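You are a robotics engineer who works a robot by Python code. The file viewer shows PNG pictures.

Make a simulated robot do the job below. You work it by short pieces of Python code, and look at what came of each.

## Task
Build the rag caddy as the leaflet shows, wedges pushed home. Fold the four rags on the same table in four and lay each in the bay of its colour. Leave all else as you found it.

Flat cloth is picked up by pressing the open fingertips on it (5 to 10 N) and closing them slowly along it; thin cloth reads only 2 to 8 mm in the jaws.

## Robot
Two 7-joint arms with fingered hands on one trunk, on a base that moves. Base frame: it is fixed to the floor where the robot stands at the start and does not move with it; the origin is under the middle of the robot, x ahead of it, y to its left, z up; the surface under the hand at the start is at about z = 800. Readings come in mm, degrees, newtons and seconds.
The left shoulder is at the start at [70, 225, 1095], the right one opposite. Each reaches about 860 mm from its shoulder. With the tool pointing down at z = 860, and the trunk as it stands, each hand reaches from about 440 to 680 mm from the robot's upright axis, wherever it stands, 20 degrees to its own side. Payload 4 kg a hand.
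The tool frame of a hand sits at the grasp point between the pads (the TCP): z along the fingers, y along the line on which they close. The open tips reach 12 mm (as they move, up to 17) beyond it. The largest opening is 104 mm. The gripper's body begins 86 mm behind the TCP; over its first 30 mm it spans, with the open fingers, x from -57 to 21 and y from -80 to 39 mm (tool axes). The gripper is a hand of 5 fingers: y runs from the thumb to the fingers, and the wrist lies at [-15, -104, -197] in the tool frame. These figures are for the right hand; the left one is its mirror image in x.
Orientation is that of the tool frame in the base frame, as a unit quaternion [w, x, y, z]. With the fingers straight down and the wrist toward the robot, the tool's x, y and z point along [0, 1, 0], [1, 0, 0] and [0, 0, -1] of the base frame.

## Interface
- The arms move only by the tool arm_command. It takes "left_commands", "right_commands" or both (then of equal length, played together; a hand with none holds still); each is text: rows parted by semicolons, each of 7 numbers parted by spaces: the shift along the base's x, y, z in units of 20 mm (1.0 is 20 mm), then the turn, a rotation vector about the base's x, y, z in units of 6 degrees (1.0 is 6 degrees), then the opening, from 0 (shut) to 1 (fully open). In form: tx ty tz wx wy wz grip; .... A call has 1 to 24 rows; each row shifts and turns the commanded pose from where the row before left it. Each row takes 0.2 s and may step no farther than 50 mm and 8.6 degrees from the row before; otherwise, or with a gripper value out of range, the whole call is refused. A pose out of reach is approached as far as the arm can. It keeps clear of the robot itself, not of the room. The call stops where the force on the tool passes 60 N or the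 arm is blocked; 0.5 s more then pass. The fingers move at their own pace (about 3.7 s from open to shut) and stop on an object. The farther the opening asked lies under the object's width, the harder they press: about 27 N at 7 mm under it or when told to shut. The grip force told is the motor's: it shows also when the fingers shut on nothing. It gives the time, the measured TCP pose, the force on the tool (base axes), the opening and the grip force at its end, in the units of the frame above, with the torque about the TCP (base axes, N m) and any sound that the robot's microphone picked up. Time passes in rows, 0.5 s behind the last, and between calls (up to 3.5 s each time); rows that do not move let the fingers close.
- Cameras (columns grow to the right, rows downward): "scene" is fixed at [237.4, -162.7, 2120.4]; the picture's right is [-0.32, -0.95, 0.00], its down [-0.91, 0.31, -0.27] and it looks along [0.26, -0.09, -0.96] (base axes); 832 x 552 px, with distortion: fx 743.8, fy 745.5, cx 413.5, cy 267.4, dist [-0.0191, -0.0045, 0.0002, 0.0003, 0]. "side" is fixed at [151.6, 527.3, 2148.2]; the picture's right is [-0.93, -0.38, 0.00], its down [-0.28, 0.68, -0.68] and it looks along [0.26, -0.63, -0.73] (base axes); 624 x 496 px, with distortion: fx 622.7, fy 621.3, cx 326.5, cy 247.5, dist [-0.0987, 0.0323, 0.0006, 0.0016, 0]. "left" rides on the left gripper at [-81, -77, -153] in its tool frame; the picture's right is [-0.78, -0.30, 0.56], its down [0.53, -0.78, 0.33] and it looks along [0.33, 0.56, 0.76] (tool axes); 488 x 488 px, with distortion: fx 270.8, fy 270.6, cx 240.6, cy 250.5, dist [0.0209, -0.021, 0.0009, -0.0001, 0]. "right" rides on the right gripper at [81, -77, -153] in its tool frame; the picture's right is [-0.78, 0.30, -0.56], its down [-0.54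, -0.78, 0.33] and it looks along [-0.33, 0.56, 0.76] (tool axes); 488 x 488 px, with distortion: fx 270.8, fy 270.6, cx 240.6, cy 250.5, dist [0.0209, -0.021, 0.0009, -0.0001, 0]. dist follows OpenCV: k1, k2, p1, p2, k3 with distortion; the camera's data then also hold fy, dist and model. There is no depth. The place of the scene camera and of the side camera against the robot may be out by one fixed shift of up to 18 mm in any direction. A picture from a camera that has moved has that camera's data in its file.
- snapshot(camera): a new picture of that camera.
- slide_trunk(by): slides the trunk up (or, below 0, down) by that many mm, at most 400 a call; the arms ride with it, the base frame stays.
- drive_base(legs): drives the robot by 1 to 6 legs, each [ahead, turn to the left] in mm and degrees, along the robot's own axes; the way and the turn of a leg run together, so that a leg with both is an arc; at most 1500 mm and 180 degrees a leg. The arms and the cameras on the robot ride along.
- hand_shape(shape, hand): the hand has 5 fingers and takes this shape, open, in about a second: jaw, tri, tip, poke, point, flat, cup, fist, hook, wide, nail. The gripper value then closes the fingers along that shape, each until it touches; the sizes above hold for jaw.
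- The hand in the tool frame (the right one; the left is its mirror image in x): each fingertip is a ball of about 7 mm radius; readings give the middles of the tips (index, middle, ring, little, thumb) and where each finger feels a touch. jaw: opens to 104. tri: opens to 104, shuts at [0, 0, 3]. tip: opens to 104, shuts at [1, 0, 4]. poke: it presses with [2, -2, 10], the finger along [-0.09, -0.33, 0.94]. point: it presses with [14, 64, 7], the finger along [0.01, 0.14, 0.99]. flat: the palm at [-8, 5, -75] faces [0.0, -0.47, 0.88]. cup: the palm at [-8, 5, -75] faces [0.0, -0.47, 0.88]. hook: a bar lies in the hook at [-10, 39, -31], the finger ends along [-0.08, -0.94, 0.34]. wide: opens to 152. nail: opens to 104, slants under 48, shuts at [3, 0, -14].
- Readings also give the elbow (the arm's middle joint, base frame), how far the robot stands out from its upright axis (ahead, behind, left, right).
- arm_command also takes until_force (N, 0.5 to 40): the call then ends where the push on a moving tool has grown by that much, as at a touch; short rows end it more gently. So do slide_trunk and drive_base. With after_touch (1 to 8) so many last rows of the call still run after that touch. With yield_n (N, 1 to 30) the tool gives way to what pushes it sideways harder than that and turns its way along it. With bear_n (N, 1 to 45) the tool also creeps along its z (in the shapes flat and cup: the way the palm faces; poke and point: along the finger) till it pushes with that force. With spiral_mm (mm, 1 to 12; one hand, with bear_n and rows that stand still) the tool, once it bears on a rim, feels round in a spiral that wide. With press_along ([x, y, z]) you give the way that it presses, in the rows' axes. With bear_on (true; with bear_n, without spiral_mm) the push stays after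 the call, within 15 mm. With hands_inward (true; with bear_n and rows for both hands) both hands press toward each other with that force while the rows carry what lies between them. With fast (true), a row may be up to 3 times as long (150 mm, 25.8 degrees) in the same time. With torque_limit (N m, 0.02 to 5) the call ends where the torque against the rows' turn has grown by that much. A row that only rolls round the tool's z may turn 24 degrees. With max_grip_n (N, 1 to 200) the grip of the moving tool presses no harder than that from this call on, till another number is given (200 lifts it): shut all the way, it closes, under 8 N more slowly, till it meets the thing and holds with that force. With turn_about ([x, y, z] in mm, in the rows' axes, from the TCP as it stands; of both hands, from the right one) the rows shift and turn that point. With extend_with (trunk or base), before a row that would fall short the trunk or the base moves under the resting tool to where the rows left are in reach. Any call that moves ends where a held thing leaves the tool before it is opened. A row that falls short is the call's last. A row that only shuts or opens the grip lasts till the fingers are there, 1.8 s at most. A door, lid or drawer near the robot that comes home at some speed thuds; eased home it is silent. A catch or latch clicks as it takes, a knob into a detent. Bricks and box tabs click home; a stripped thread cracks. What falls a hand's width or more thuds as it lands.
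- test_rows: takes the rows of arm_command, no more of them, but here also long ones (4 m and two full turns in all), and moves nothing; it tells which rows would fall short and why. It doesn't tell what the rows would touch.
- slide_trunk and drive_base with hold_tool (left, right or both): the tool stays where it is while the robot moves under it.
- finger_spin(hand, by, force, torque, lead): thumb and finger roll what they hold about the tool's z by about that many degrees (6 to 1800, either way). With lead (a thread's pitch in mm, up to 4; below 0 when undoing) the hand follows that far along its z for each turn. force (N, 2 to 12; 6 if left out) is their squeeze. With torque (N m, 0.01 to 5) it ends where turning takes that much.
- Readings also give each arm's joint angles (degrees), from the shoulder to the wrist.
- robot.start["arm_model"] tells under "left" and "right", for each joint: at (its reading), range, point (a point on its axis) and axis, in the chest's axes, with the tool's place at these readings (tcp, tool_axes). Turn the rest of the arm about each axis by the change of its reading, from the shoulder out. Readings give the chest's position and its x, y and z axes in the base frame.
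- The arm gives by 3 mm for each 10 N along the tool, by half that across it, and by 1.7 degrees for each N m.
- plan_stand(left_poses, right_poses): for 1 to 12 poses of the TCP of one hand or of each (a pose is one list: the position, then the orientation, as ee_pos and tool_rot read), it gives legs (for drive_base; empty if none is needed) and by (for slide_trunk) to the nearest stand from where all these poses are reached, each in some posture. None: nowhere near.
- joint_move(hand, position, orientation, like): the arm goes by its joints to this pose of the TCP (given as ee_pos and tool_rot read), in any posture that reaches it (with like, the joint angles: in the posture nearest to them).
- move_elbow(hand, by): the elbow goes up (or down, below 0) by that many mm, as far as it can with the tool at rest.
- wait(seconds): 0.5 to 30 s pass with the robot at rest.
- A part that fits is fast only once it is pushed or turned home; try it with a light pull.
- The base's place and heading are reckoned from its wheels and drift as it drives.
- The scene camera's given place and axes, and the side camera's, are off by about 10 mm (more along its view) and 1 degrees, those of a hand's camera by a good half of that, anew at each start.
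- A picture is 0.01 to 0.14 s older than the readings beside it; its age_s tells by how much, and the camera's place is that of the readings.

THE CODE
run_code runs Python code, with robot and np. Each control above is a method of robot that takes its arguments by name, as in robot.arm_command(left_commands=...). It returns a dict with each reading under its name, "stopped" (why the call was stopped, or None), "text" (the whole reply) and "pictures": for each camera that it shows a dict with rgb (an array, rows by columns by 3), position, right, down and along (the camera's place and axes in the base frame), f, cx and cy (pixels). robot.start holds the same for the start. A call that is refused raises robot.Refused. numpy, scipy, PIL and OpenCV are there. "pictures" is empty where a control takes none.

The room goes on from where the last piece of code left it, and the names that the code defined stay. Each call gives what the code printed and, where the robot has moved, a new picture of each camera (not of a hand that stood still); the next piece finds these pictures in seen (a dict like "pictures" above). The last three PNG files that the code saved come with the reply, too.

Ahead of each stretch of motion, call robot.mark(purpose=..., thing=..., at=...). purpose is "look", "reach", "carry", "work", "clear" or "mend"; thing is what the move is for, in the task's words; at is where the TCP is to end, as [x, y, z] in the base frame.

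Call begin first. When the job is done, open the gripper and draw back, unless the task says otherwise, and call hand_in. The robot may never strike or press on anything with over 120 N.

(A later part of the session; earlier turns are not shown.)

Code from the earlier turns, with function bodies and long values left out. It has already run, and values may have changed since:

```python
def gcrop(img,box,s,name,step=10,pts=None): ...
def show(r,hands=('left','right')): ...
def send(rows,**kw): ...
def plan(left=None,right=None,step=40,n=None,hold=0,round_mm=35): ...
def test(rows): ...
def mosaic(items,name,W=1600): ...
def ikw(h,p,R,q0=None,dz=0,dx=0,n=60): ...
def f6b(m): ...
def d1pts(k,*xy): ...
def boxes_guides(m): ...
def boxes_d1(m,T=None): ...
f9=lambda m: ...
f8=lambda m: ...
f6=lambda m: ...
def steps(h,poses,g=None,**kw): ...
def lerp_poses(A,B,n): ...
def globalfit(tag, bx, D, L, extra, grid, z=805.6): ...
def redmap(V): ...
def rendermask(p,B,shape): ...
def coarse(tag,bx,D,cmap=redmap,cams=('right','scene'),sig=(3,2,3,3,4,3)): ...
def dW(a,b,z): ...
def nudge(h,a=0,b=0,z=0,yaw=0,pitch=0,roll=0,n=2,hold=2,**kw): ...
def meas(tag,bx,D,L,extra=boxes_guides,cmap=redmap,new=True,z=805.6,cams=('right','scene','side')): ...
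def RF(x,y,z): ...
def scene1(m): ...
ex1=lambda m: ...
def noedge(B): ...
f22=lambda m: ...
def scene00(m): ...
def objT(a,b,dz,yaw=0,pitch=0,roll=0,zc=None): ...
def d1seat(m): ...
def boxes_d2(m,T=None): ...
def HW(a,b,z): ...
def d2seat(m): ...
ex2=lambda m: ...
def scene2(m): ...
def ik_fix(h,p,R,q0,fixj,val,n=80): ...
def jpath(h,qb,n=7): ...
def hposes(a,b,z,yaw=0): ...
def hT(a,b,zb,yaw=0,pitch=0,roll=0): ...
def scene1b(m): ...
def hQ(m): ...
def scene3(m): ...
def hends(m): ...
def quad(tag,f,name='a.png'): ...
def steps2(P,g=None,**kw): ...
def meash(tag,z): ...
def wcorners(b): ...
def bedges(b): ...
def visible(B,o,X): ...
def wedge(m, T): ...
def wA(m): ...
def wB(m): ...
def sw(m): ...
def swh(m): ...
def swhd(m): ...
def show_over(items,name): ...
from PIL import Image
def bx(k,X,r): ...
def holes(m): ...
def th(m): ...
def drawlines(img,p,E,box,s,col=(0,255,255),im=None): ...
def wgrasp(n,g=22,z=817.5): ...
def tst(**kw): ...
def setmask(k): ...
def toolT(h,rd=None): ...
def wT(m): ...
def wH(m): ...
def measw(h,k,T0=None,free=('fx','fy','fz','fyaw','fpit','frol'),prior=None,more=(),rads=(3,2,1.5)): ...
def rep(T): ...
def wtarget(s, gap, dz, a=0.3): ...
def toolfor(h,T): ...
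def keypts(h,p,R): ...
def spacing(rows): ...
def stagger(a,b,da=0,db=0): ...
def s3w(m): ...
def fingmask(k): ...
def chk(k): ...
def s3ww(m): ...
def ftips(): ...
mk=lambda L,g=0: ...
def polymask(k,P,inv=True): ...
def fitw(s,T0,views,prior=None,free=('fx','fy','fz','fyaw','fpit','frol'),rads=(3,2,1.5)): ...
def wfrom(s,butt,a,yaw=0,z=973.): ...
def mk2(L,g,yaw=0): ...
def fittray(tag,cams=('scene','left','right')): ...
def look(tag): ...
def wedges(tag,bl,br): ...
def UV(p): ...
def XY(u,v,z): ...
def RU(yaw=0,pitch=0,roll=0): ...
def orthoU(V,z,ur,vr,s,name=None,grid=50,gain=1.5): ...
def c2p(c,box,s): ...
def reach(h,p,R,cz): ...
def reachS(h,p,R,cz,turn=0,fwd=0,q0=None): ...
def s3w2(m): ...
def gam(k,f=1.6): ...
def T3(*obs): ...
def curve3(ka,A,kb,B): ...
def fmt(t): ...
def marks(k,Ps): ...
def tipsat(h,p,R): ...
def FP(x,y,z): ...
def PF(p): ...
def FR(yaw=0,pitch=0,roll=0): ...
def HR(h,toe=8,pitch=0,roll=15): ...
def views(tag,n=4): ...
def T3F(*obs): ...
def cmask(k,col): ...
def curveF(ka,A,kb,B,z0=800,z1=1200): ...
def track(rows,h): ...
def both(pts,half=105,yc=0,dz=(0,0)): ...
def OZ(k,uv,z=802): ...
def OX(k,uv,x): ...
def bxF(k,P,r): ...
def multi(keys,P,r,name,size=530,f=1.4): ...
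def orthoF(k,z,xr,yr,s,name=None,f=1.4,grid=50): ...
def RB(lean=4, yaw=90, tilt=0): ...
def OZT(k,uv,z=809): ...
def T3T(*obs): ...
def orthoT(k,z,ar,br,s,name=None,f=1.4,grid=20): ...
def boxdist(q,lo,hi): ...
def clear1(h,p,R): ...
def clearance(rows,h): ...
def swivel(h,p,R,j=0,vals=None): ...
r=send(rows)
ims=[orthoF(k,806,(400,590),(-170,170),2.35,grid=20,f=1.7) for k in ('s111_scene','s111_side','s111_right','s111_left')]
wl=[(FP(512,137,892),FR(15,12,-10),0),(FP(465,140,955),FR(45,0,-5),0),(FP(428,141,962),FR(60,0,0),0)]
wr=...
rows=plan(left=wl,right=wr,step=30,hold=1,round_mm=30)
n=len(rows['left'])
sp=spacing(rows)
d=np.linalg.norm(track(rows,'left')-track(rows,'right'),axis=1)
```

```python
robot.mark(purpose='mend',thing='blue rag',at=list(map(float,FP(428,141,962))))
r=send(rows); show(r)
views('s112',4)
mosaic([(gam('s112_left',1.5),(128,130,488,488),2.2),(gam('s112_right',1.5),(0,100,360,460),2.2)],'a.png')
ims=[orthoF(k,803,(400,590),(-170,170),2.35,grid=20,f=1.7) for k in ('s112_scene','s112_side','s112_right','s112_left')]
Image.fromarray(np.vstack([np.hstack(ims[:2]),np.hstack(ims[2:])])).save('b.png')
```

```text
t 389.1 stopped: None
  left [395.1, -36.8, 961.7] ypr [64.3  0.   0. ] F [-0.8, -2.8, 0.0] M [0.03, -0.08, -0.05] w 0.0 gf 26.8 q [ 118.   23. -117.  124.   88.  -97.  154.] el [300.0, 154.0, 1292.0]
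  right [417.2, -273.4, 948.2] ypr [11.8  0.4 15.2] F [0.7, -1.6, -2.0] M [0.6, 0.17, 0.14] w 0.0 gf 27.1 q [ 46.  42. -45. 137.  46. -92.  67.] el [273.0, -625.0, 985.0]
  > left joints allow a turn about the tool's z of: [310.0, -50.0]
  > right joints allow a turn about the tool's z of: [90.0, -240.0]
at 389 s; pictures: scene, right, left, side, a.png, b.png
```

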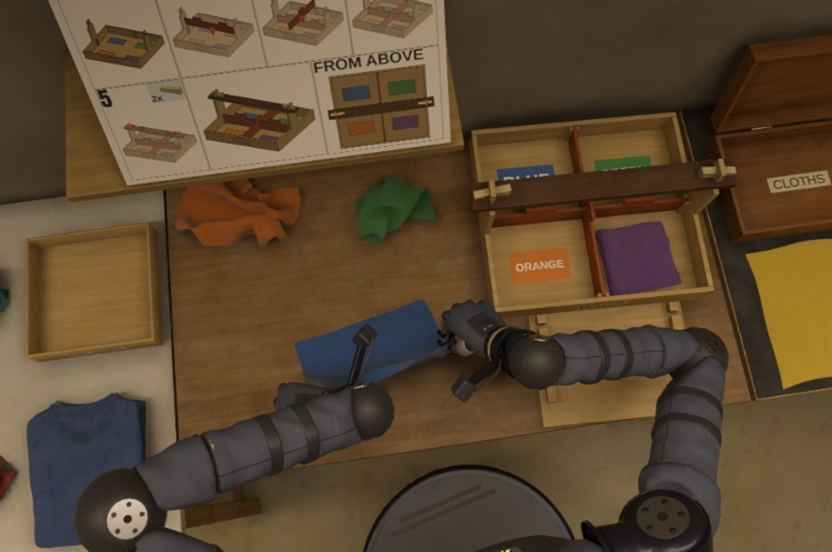

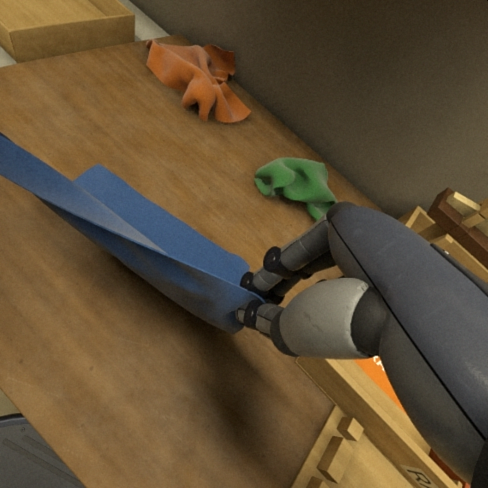

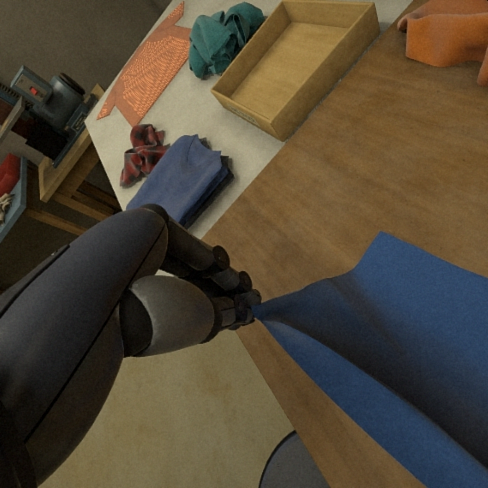

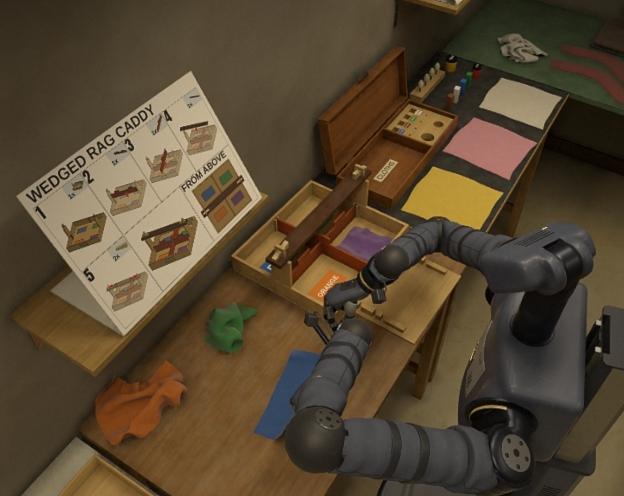

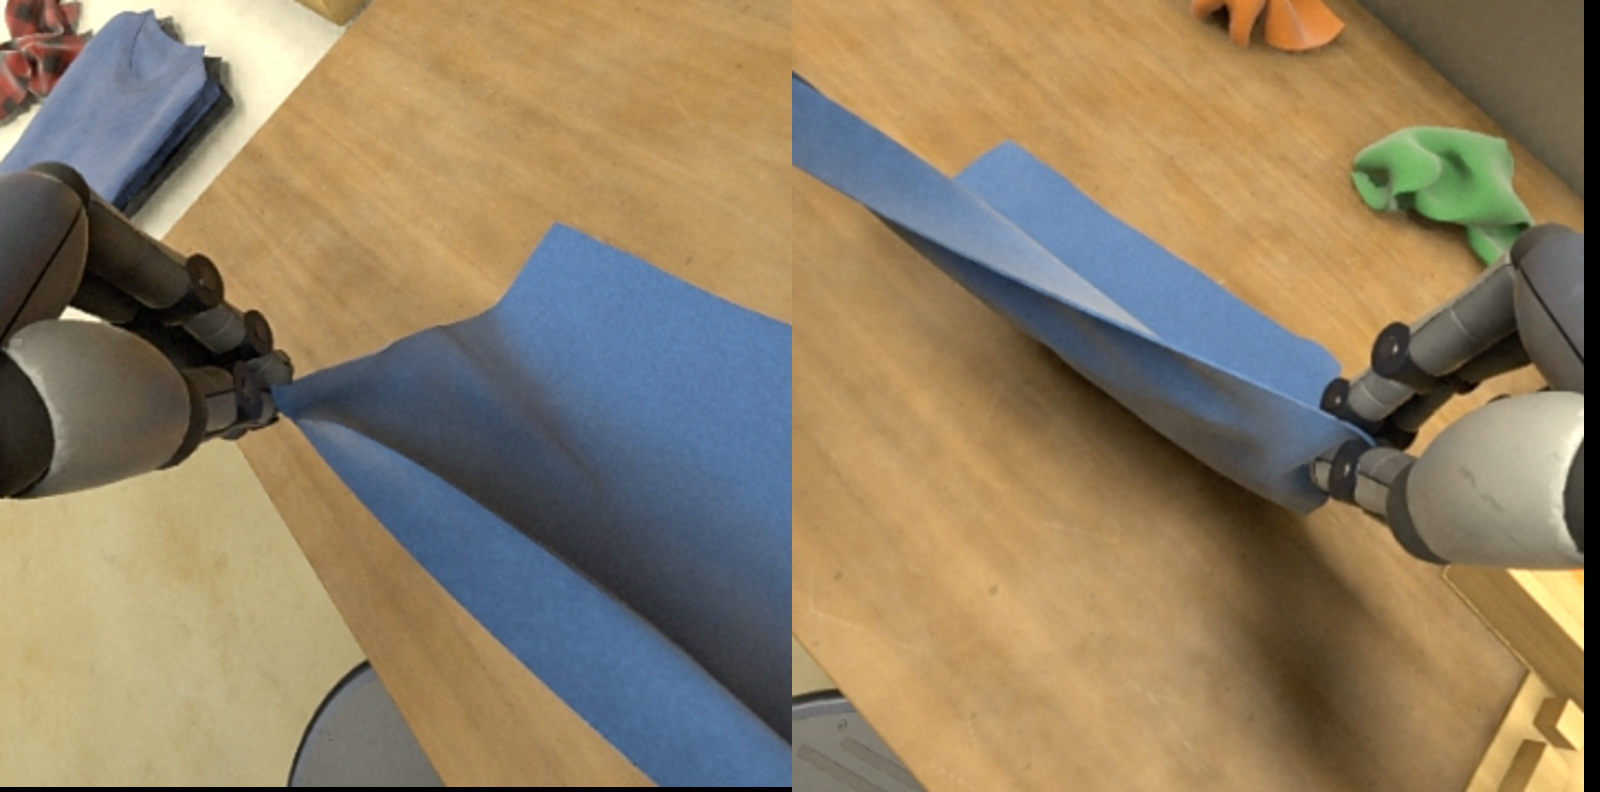

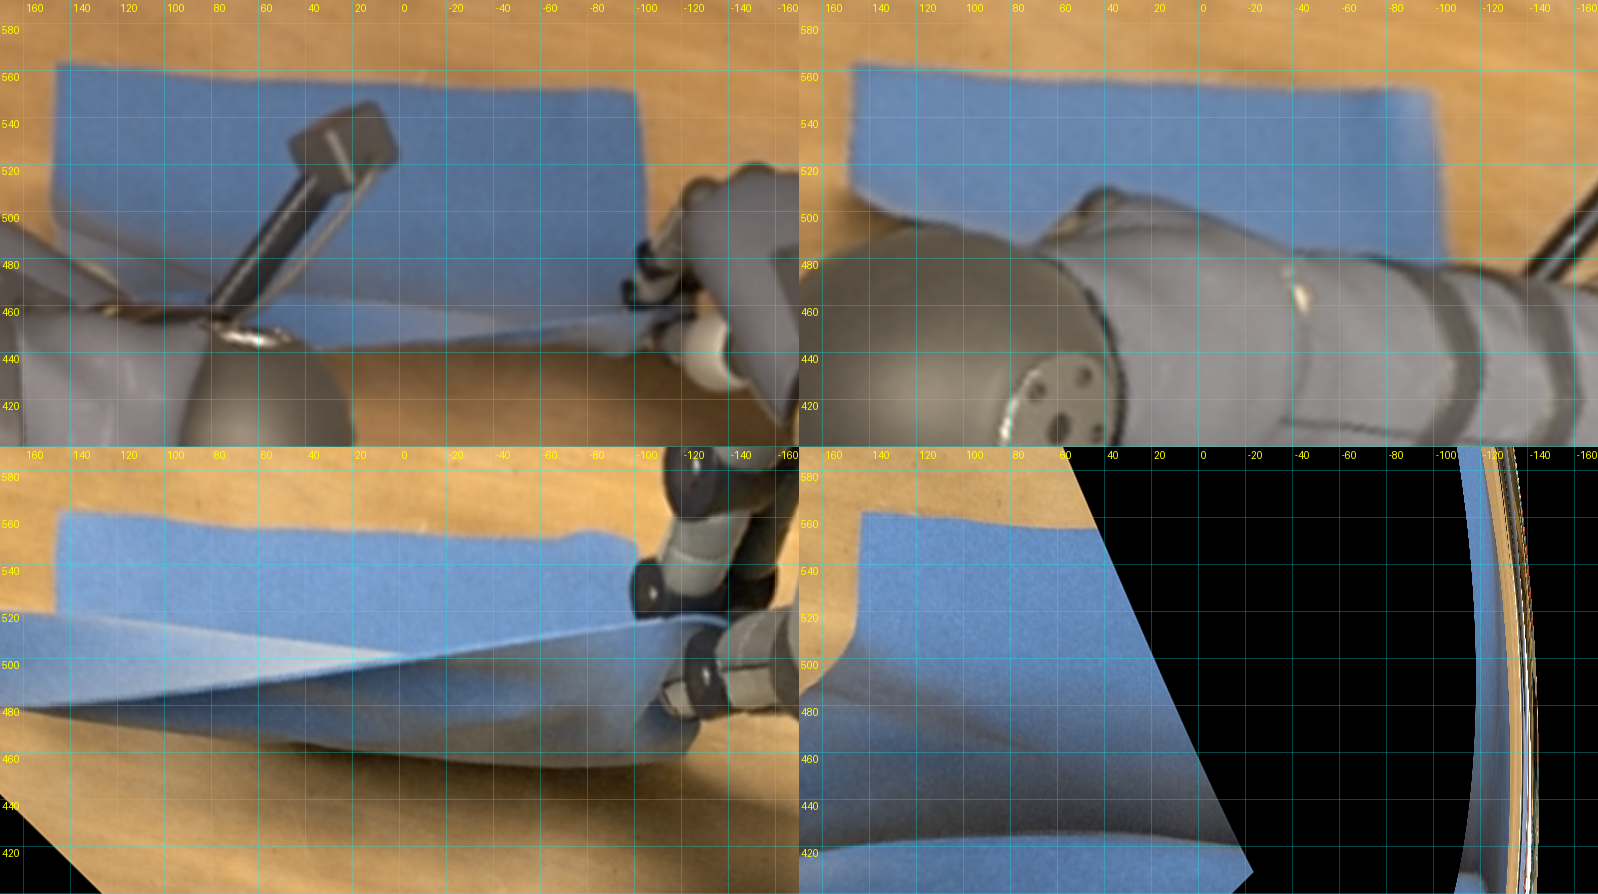

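```python
wl=[(FP(420,142,926),FR(62,0,0),0),(FP(465,142,918),FR(64,4,0),0),(FP(518,142,886),FR(66,10,0),0),(FP(552,141,828),FR(68,15,0),0)]
wr=[(FP(418,-96,918),HR('right',8,0,15),0),(FP(457,-96,910),HR('right',8,6,15),0),(FP(505,-96,878),HR('right',8,15,15),0),(FP(537,-96,823),HR('right',8,24,15),0)]
rows=plan(left=wl,right=wr,step=18,hold=1,round_mm=12); n=len(rows['left'])
print(n,fmt(test(rows))); sp=spacing(rows); print(sp,min(clearance(rows,'right')))
d=np.linalg.norm(track(rows,'left')-track(rows,'right'),axis=1);print(d.max())
assert min(sp)>105 and 'every row' in fmt(test(rows))
robot.mark(purpose='work',thing='blue rag',at=list(map(float,FP(552,141,828))))
r=send(rows); show(r)
views('s113',4)
mosaic([(gam('s113_left',1.5),(128,130,488,488),2.2),(gam('s113_right',1.5),(0,130,360,488),2.2)],'a.png')
ims=[orthoF(k,806,(400,590),(-170,170),2.35,grid=20,f=1.7) for k in ('s113_scene','s113_side','s113_right','s113_left')]
Image.fromarray(np.vstack([np.hstack(ims[:2]),np.hstack(ims[2:])])).save('b.png')
```

```text
14 every row is in reach
[132, 132, 133, 136, 139, 142, 144, 146, 148, 149, 150, 151, 152, 152] (68, 3, 8)
238.42033822950418
t 392.6 stopped: None
  left [518.7, -27.2, 828.0] ypr [72.7 15.   0.3] F [-1.1, -2.0, -1.3] M [0.03, -0.12, 0.14] w 0.0 gf 27.1 q [  99.   23. -121.   91.   82.  -78.  137.] el [332.0, 156.0, 1188.0]
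  right [521.7, -265.2, 823.2] ypr [12.7 23.5 15.3] F [-1.4, 0.0, -1.6] M [0.17, -0.12, 0.02] w 0.0 gf 26.8 q [ 50.  29. -52.  92.  56. -85.  46.] el [311.0, -559.0, 971.0]
  > left joints allow a turn about the tool's z of: [90.0, -90.0]
  > right joints allow a turn about the tool's z of: [120.0, -110.0]
at 393 s; pictures: scene, right, left, side, a.png, b.png
```

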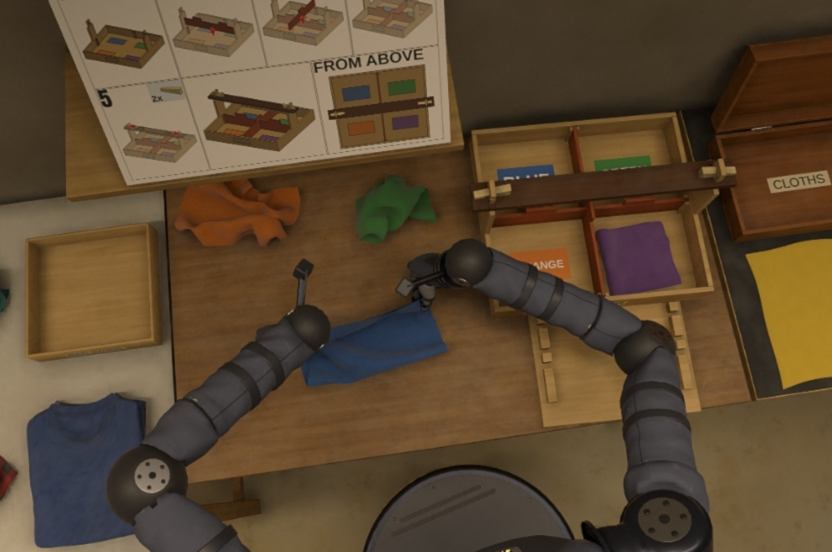

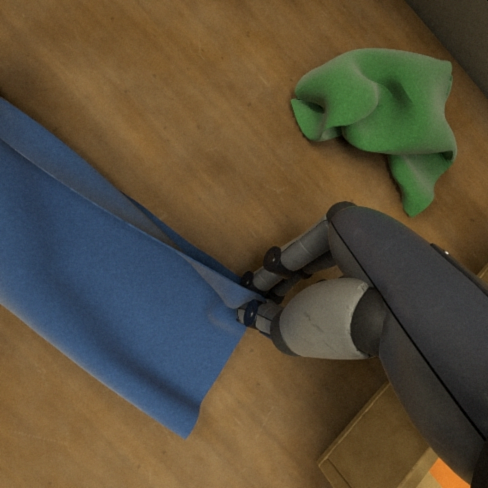

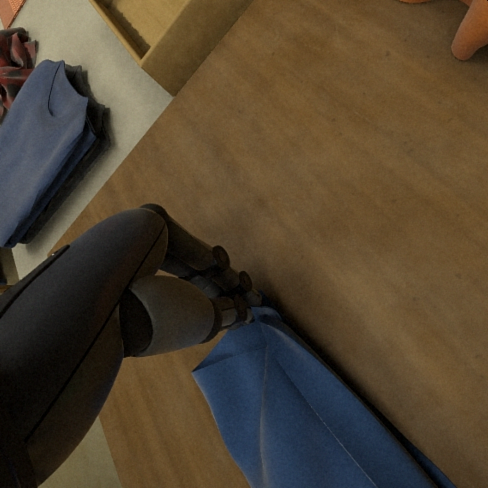

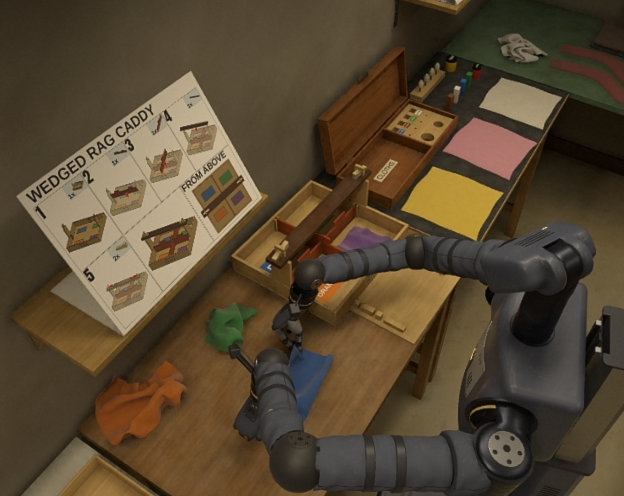

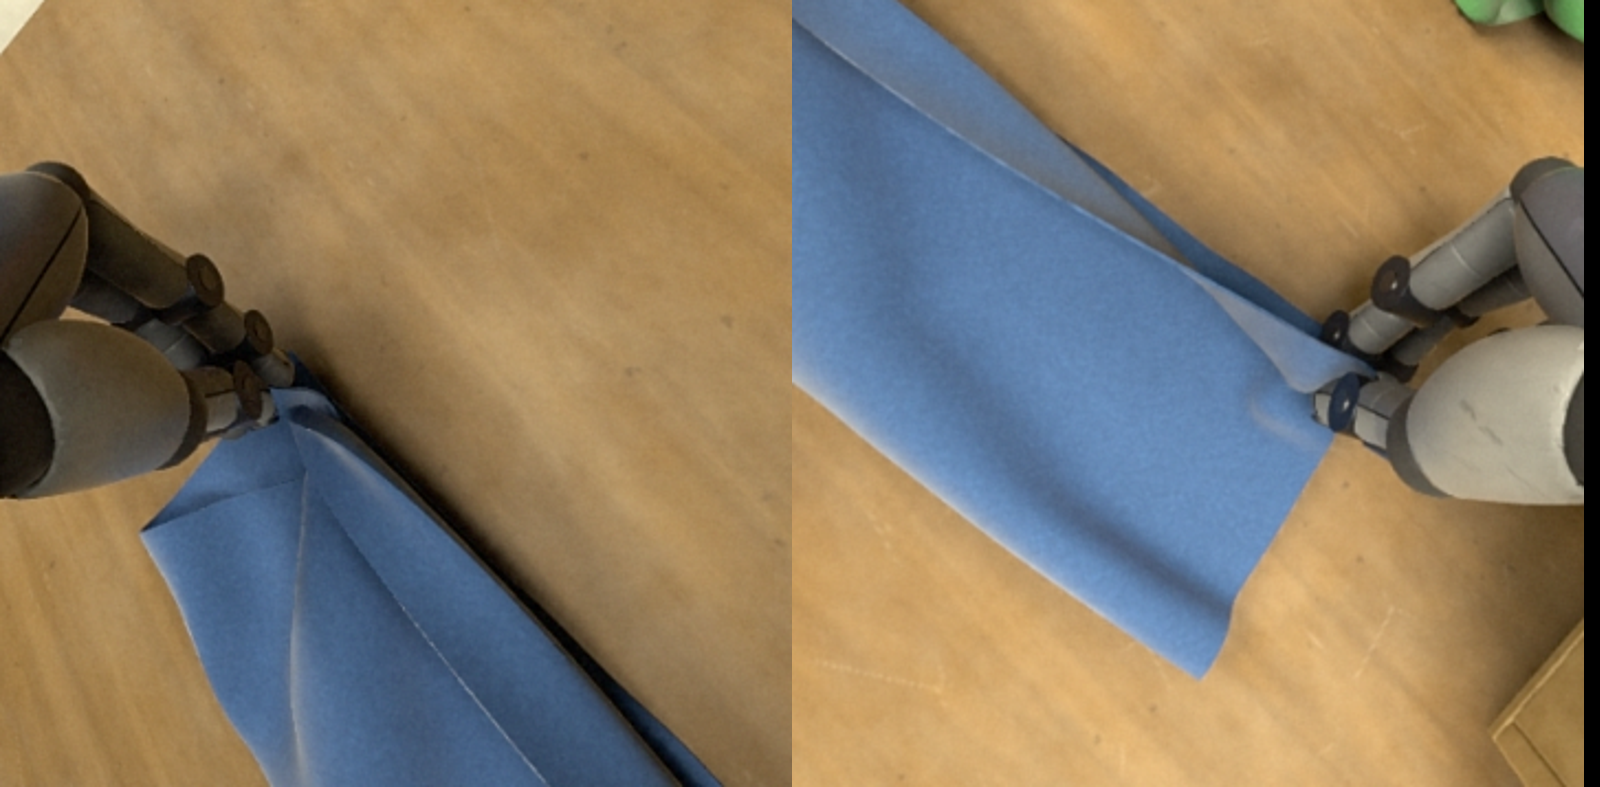

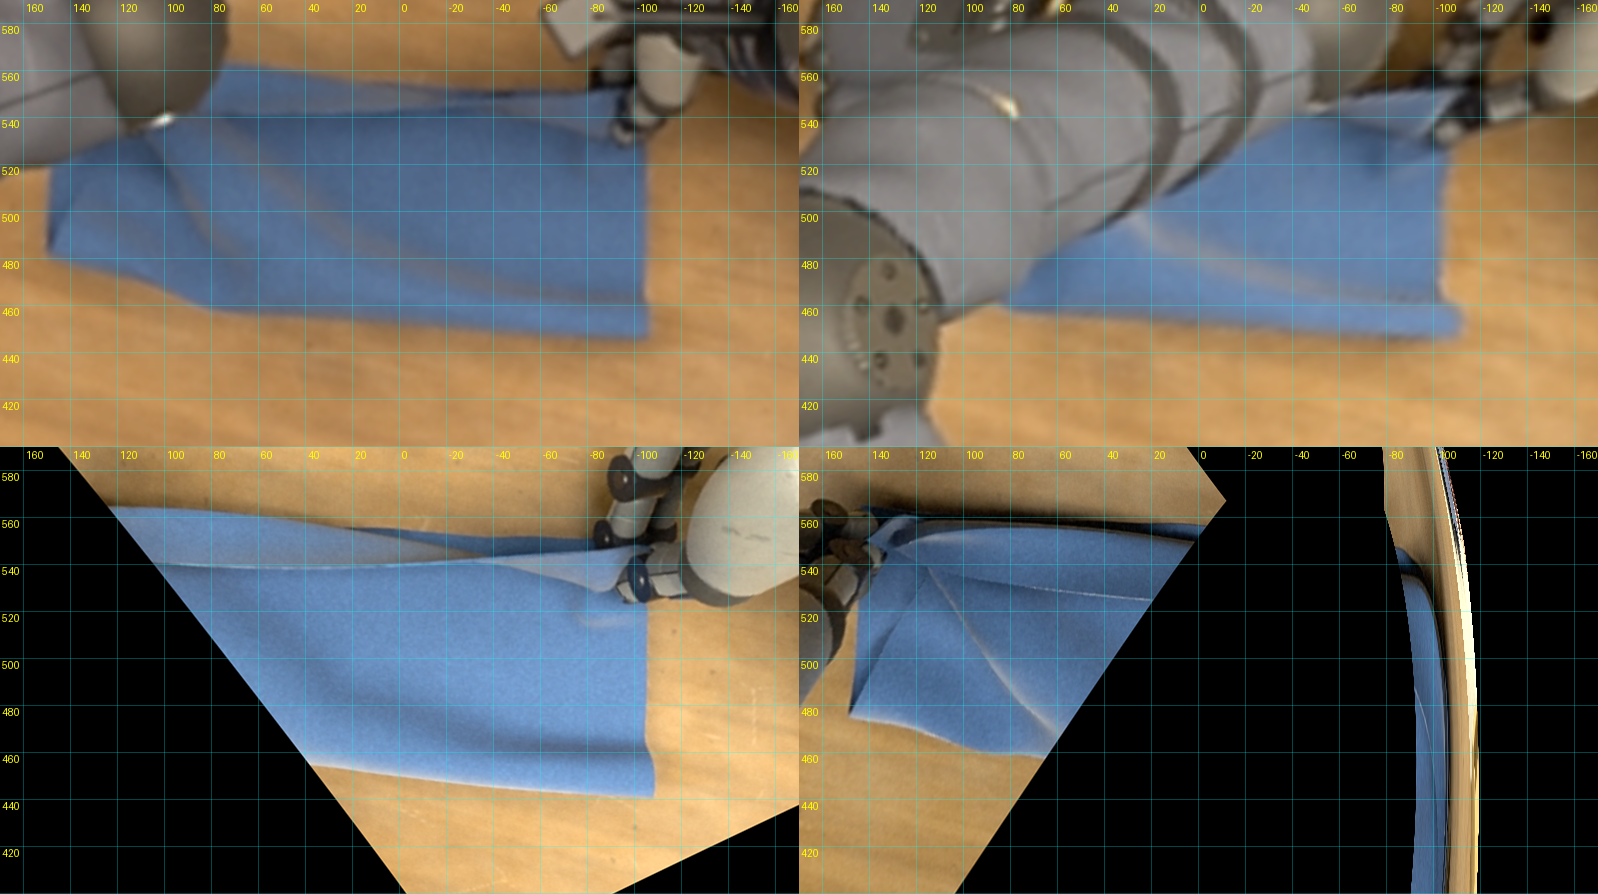

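```python
wl=[(FP(552,138,900),FR(45,5,-10),0),(FP(555,120,975),FR(5,0,-40),0),(FP(558,62,978),HR('left',15,0,60),0)]
wr=[(FP(538,-90,930),HR('right',25,12,10),0),(FP(542,-62,1075),FR(65,0,3),0),(FP(545,-50,1168),FR(95,0,0),0)]
rows=plan(left=wl,right=wr,step=38,hold=0,round_mm=40); n=len(rows['left'])
print(n,fmt(test(rows))); sp=spacing(rows); print(sp,min(clearance(rows,'right')))
d=np.linalg.norm(track(rows,'left')-track(rows,'right'),axis=1);print(d)
print(UV(FP(545,-50,1168)+FR(95,0,0)@np.array([-15,-104,-197])),UV(FP(545,-50,1168)+FR(95,0,0)@np.array([-58,30,-80])))
```

```text
17 every row is in reach
[149, 144, 142, 142, 147, 159, 174, 191, 206, 213, 212, 212, 210, 210, 213, 217, 220] (62, 3, 0)
[236.5 234.3 232.6 231.1 227.4 223.4 220.  217.2 215.  213.6 212.8 212.1 210.2 210.5 213.6 217.8 220.9]
[ 603.9 -219.1 1365. ] [ 600.7  -78.4 1248. ]
at 393 s; pictures: scene, side
```

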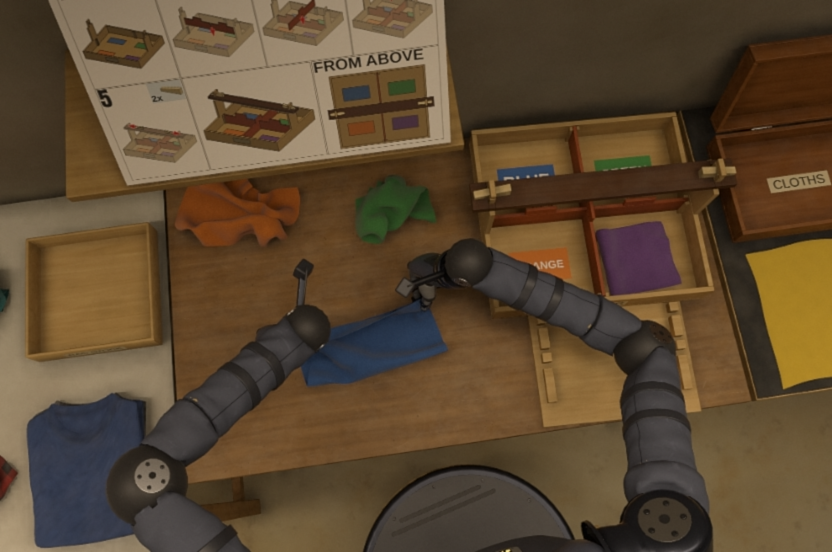

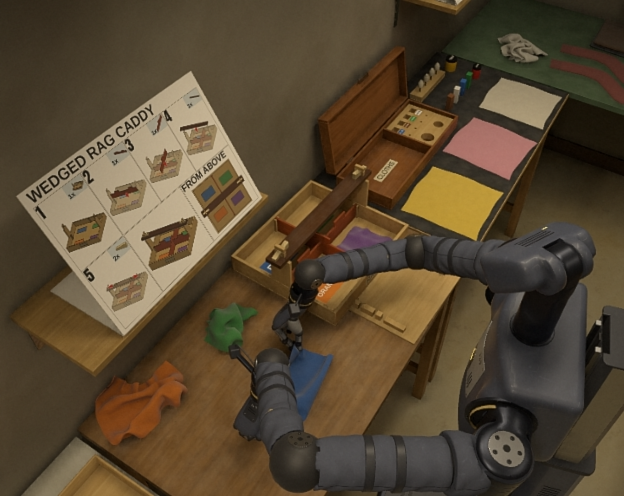

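```python
wl=[(FP(549,138,900),FR(45,5,-10),0),(FP(545,120,975),FR(5,0,-40),0),(FP(543,62,978),HR('left',15,0,60),0)]
wr=[(FP(535,-90,930),HR('right',25,12,10),0),(FP(532,-62,1075),FR(65,0,3),0),(FP(530,-50,1168),FR(95,0,0),0)]
rows=plan(left=wl,right=wr,step=38,hold=0,round_mm=40)
rows['left']+= [[0]*6+[0.32]]; rows['right']+=[[0]*7]
assert 'every row' in fmt(test(rows))
robot.mark(purpose='mend',thing='blue rag',at=list(map(float,FP(530,-50,1168))))
r=send(rows); show(r)
views('s114',1); views('s114',1)
```

```text
t 397.3 stopped: None
  left [515.4, -106.1, 977.6] ypr [-10.9  -0.2 -60.1] F [-3.8, -2.7, 1.0] M [0.02, 0.29, 0.86] w 34.2 gf 0.2 q [ 117.   40. -145.  103.   59.   21.  109.] el [255.0, 242.0, 1254.0]
  right [511.2, -219.2, 1168.4] ypr [98.9  0.3 -0.3] F [0.3, -1.5, -0.8] M [0.29, 0.12, -0.2] w 0.0 gf 27.4 q [  90.   19.  -46.   75.  100. -103.  -32.] el [389.0, -498.0, 1162.0]
  > left joints allow a turn about the tool's z of: [140.0, -10.0]
  > right joints allow a turn about the tool's z of: [200.0, -50.0]
at 400 s; pictures: scene, right, left, side
```

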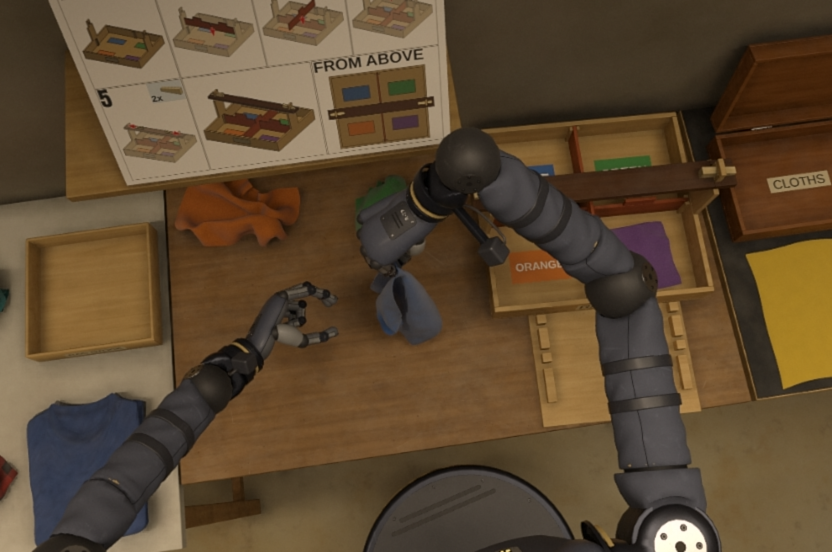

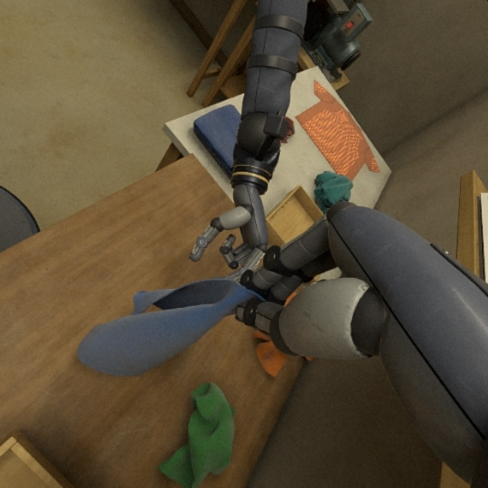

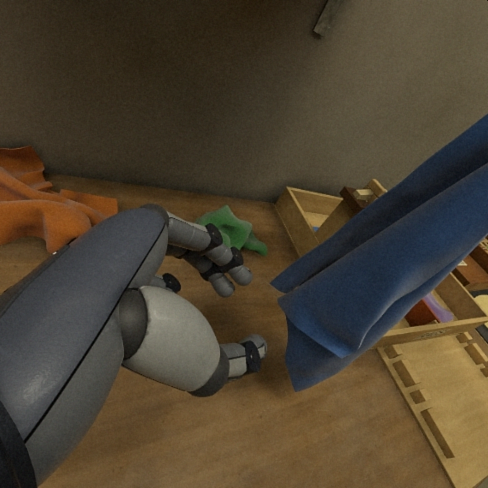

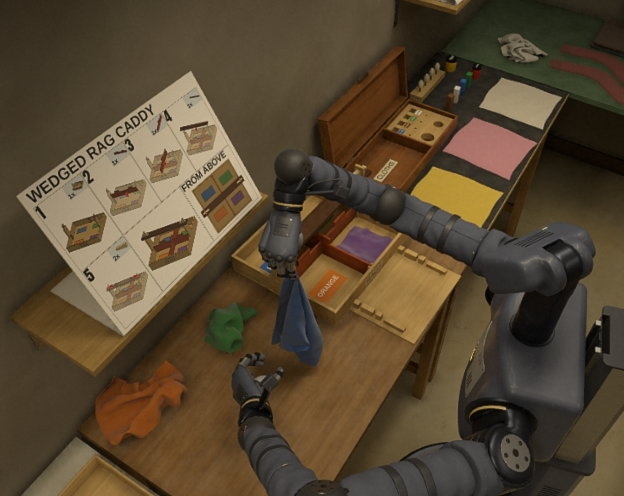

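```python
views('s114',5)
gcrop(gam('s114_left',1.7),(228,180,488,440),4.5,'a.png',step=20)
gcrop(gam('s114_right',1.7),(60,260,260,410),6,'b.png',step=20)
mosaic([(gam('s114_scene',1.6),(300,250,440,380),5.5),(gam('s114_side',1.6),(220,270,360,420),5)],'c.png')
```

```text
at 400 s; pictures: a.png, b.png, c.png
```

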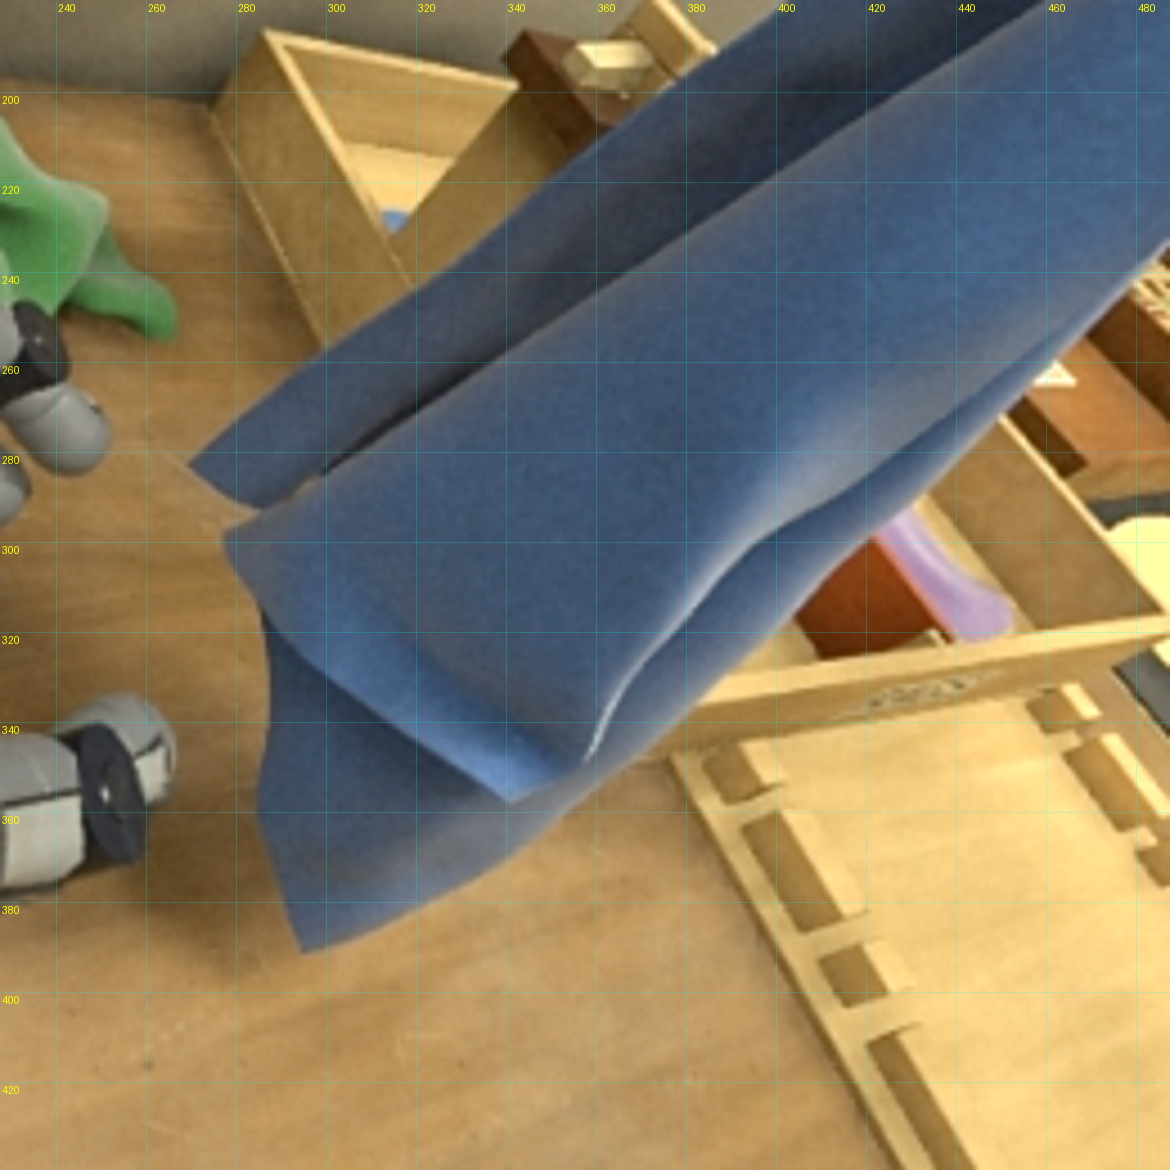

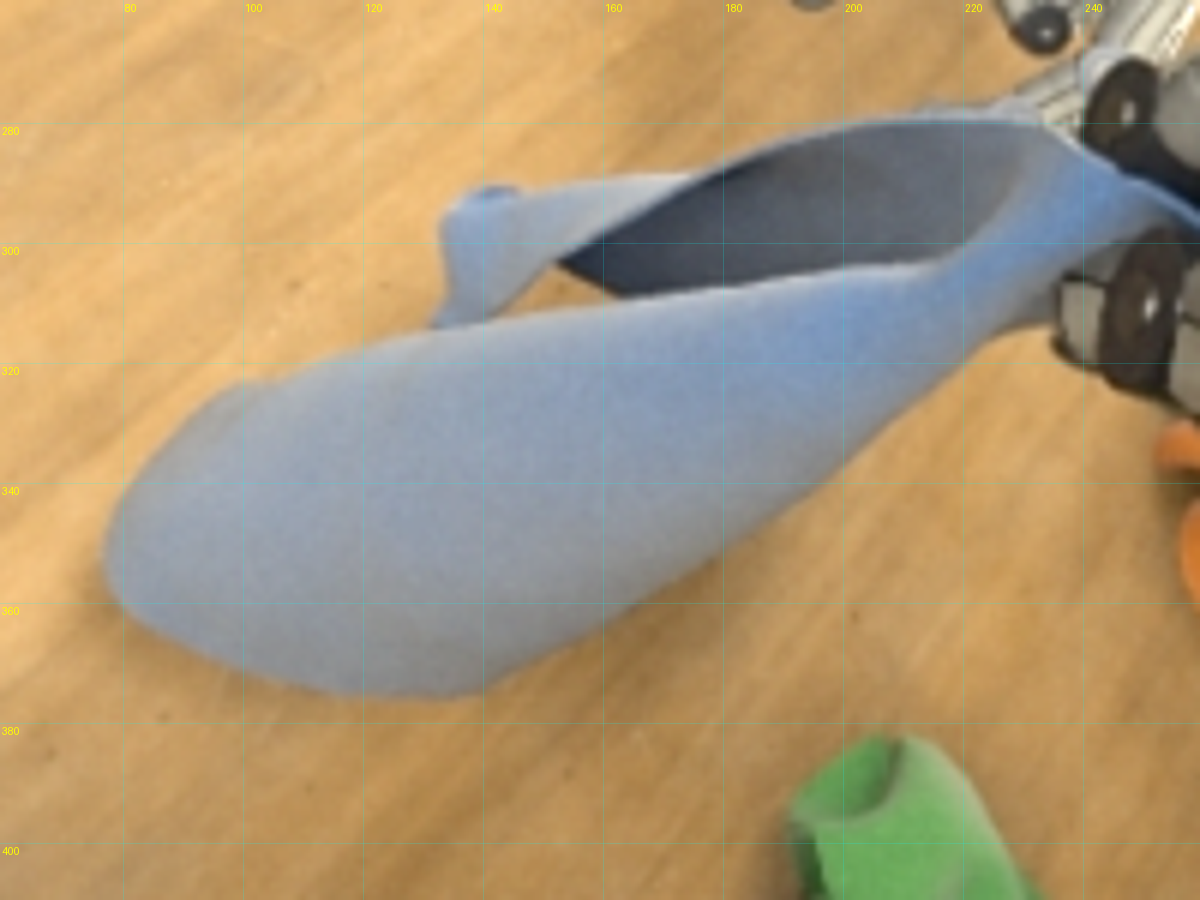

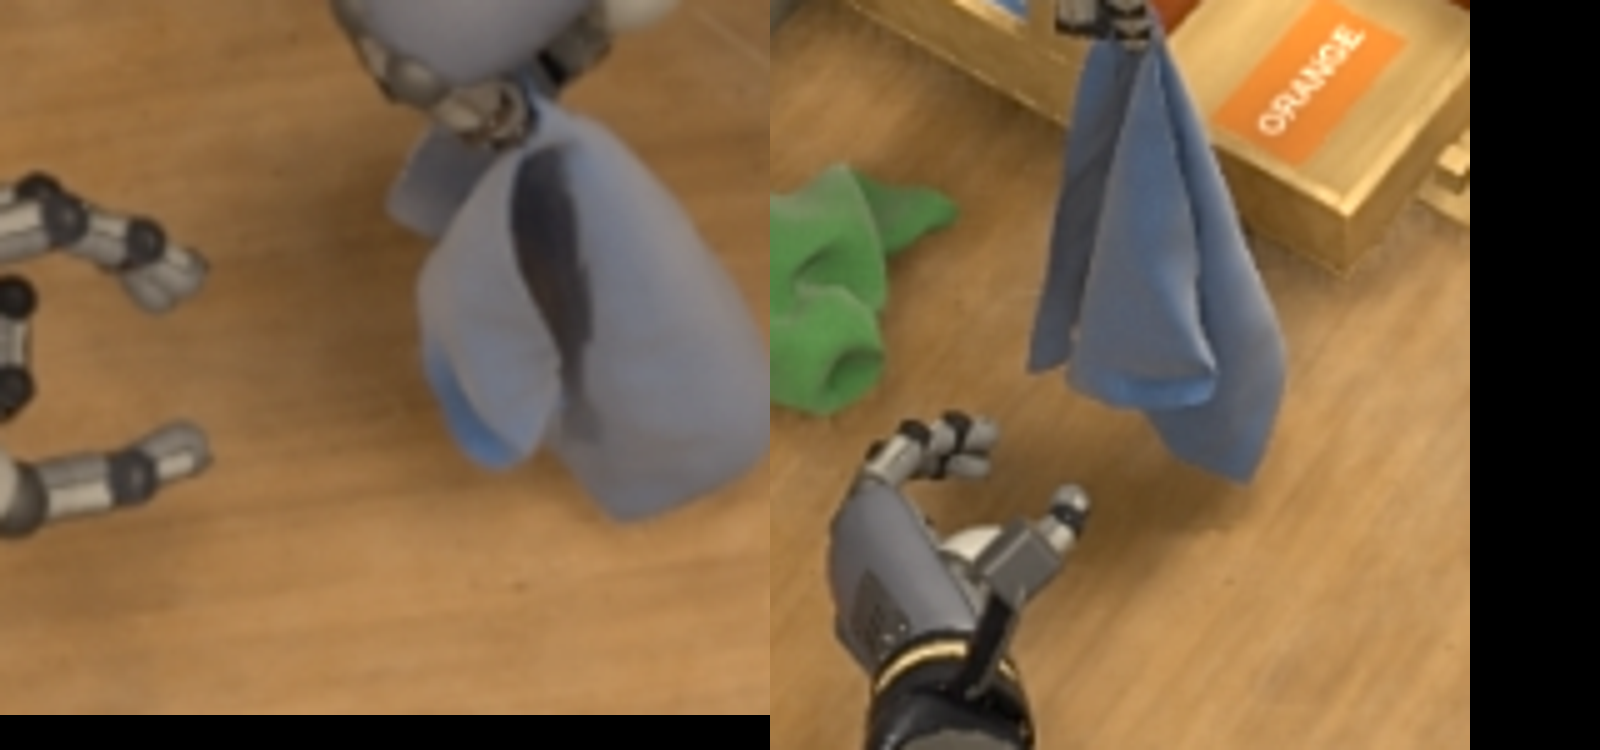

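```python
L,Rr,S,D='s114_left','s114_right','s114_scene','s114_side'
top=np.array([530,-50,1168.])
A=[(277,299),(285,312),(292,323),(315,340),(341,358),(350,353),(357,349),(362,335),(375,318),(395,298),(420,285),(460,256)]
B=[(279.5,346),(283,349.5),(290,351.5),(300,351.5),(307,350.5),(309,345),(307,339),(305,332),(305.5,324),(303,310),(299,292),(297.5,280)]
E=curveF(L,A,D,B,850,1170);print(np.c_[E,np.linalg.norm(E[:,:3]-top,axis=1)])
B=[(376,303),(377,315),(382,328),(388,335),(393,335),(398,329),(401,318),(398,307),(394,296),(393,285),(398,277)]
E=curveF(L,A,S,B,850,1170);print(np.c_[E,np.linalg.norm(E[:,:3]-top,axis=1)])
print('D',T3F((L,(269,283)),(D,(272,344.5)),(S,(370.5,288))))
print('A',T3F((L,(294.5,391)),(D,(316,367)),(S,(413,345))))
mosaic([(gam(L,2.0),(310,290,400,380),8),(gam(D,2.0),(275,310,325,370),12)],'a.png')
```

```text
[[ 554.3  -20.7  927.5    0.9  243.5]
 [ 535.8   -4.3  943.5    0.   229.2]
 [ 524.9   -4.8  942.5    0.   230. ]
 [ 502.7    1.3  959.5    0.   216.4]
 [ 482.6   -0.8  968.7    0.   210.7]
 [ 484.1   20.8  997.     0.   190.7]
 [ 484.9   31.9 1012.5    0.   181.4]
 [ 490.2   47.9 1033.2    0.   171.3]
 [ 491.8  -31.2  993.4    0.   179.7]
 [ 495.5   74.4 1073.     0.   160.3]
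 [ 493.5  -35.2 1034.5    0.1  139.2]
 [ 495.1   91.1 1100.7    0.1  160.2]]
[[ 563.9  -51.2  895.8    0.1  274.3]
 [ 537.6  -11.8  935.7    0.1  235.5]
 [ 525.5   -8.5  938.6    0.1  233.2]
 [ 504.5  -40.4  918.5    0.1  251. ]
 [ 481.6  -14.5  956.2    0.   220.1]
 [ 481.7  -10.7  970.1    0.1  207.5]
 [ 480.6  -23.8  967.1    0.1  208.5]
 [ 486.7  -32.5  972.9    0.1  200.6]
 [ 491.7  -37.9  989.1    0.1  183.4]
 [ 495.5  -38.6 1012.8    0.1  159.4]
 [ 493.8   -4.4 1047.9    0.1  133.5]
 [ 494.5  -36.8 1064.1    0.   110.6]]
D (array([569.2, -14.4, 936.8]), [0.5, 1.6, 1.3])
A (array([473.2, -50.1, 831.8]), [1.4, 1.5, 0.3])
at 400 s; pictures: a.png
```

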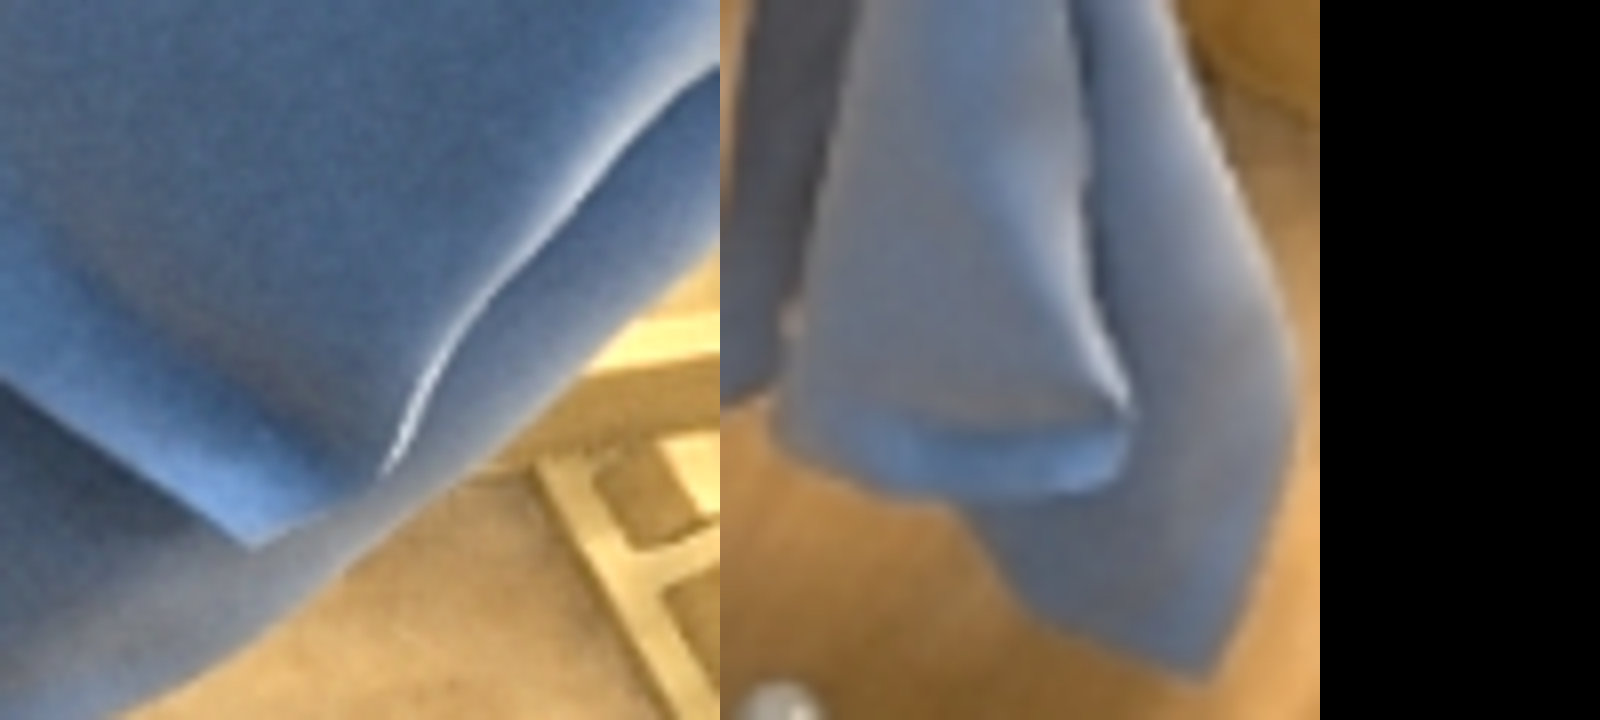

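```python
wl=[(FP(566,42,980),HR('left',0,0,62),0.32)]
wr=[(FP(530,-50,1168),FR(8,0,0),0)]
rows=plan(left=wl,right=wr,step=36,hold=1); n=len(rows['left'])
print(n,fmt(test(rows))); sp=spacing(rows); print(sp)
assert 'every row' in fmt(test(rows)) and min(sp)>120
robot.mark(purpose='reach',thing='blue rag',at=list(map(float,FP(566,42,980))))
r=send(rows); show(r)
views('s115',1); views('s115',1)
```

```text
16 every row is in reach
[221, 220, 219, 218, 218, 217, 215, 213, 211, 208, 206, 204, 201, 199, 198, 198]
t 403.8 stopped: None
  left [540.2, -125.8, 980.7] ypr [  4.3   0.  -61.9] F [-4.5, -0.2, -0.7] M [-0.37, 0.09, 0.68] w 34.2 gf 0.1 q [ 80.  52. -95. 110.  47. -15. 108.] el [228.0, 284.0, 1114.0]
  right [511.6, -219.5, 1167.7] ypr [12.7 -0.   0.2] F [-1.5, -2.9, -2.6] M [0.51, -0.23, 0.26] w 0.0 gf 26.9 q [ 102.   25.  -65.  100.   71. -101.   61.] el [373.0, -530.0, 1221.0]
  > left joints allow a turn about the tool's z of: [360.0, -170.0]
  > right joints allow a turn about the tool's z of: [110.0, -130.0]
at 407 s; pictures: scene, right, left, side
```

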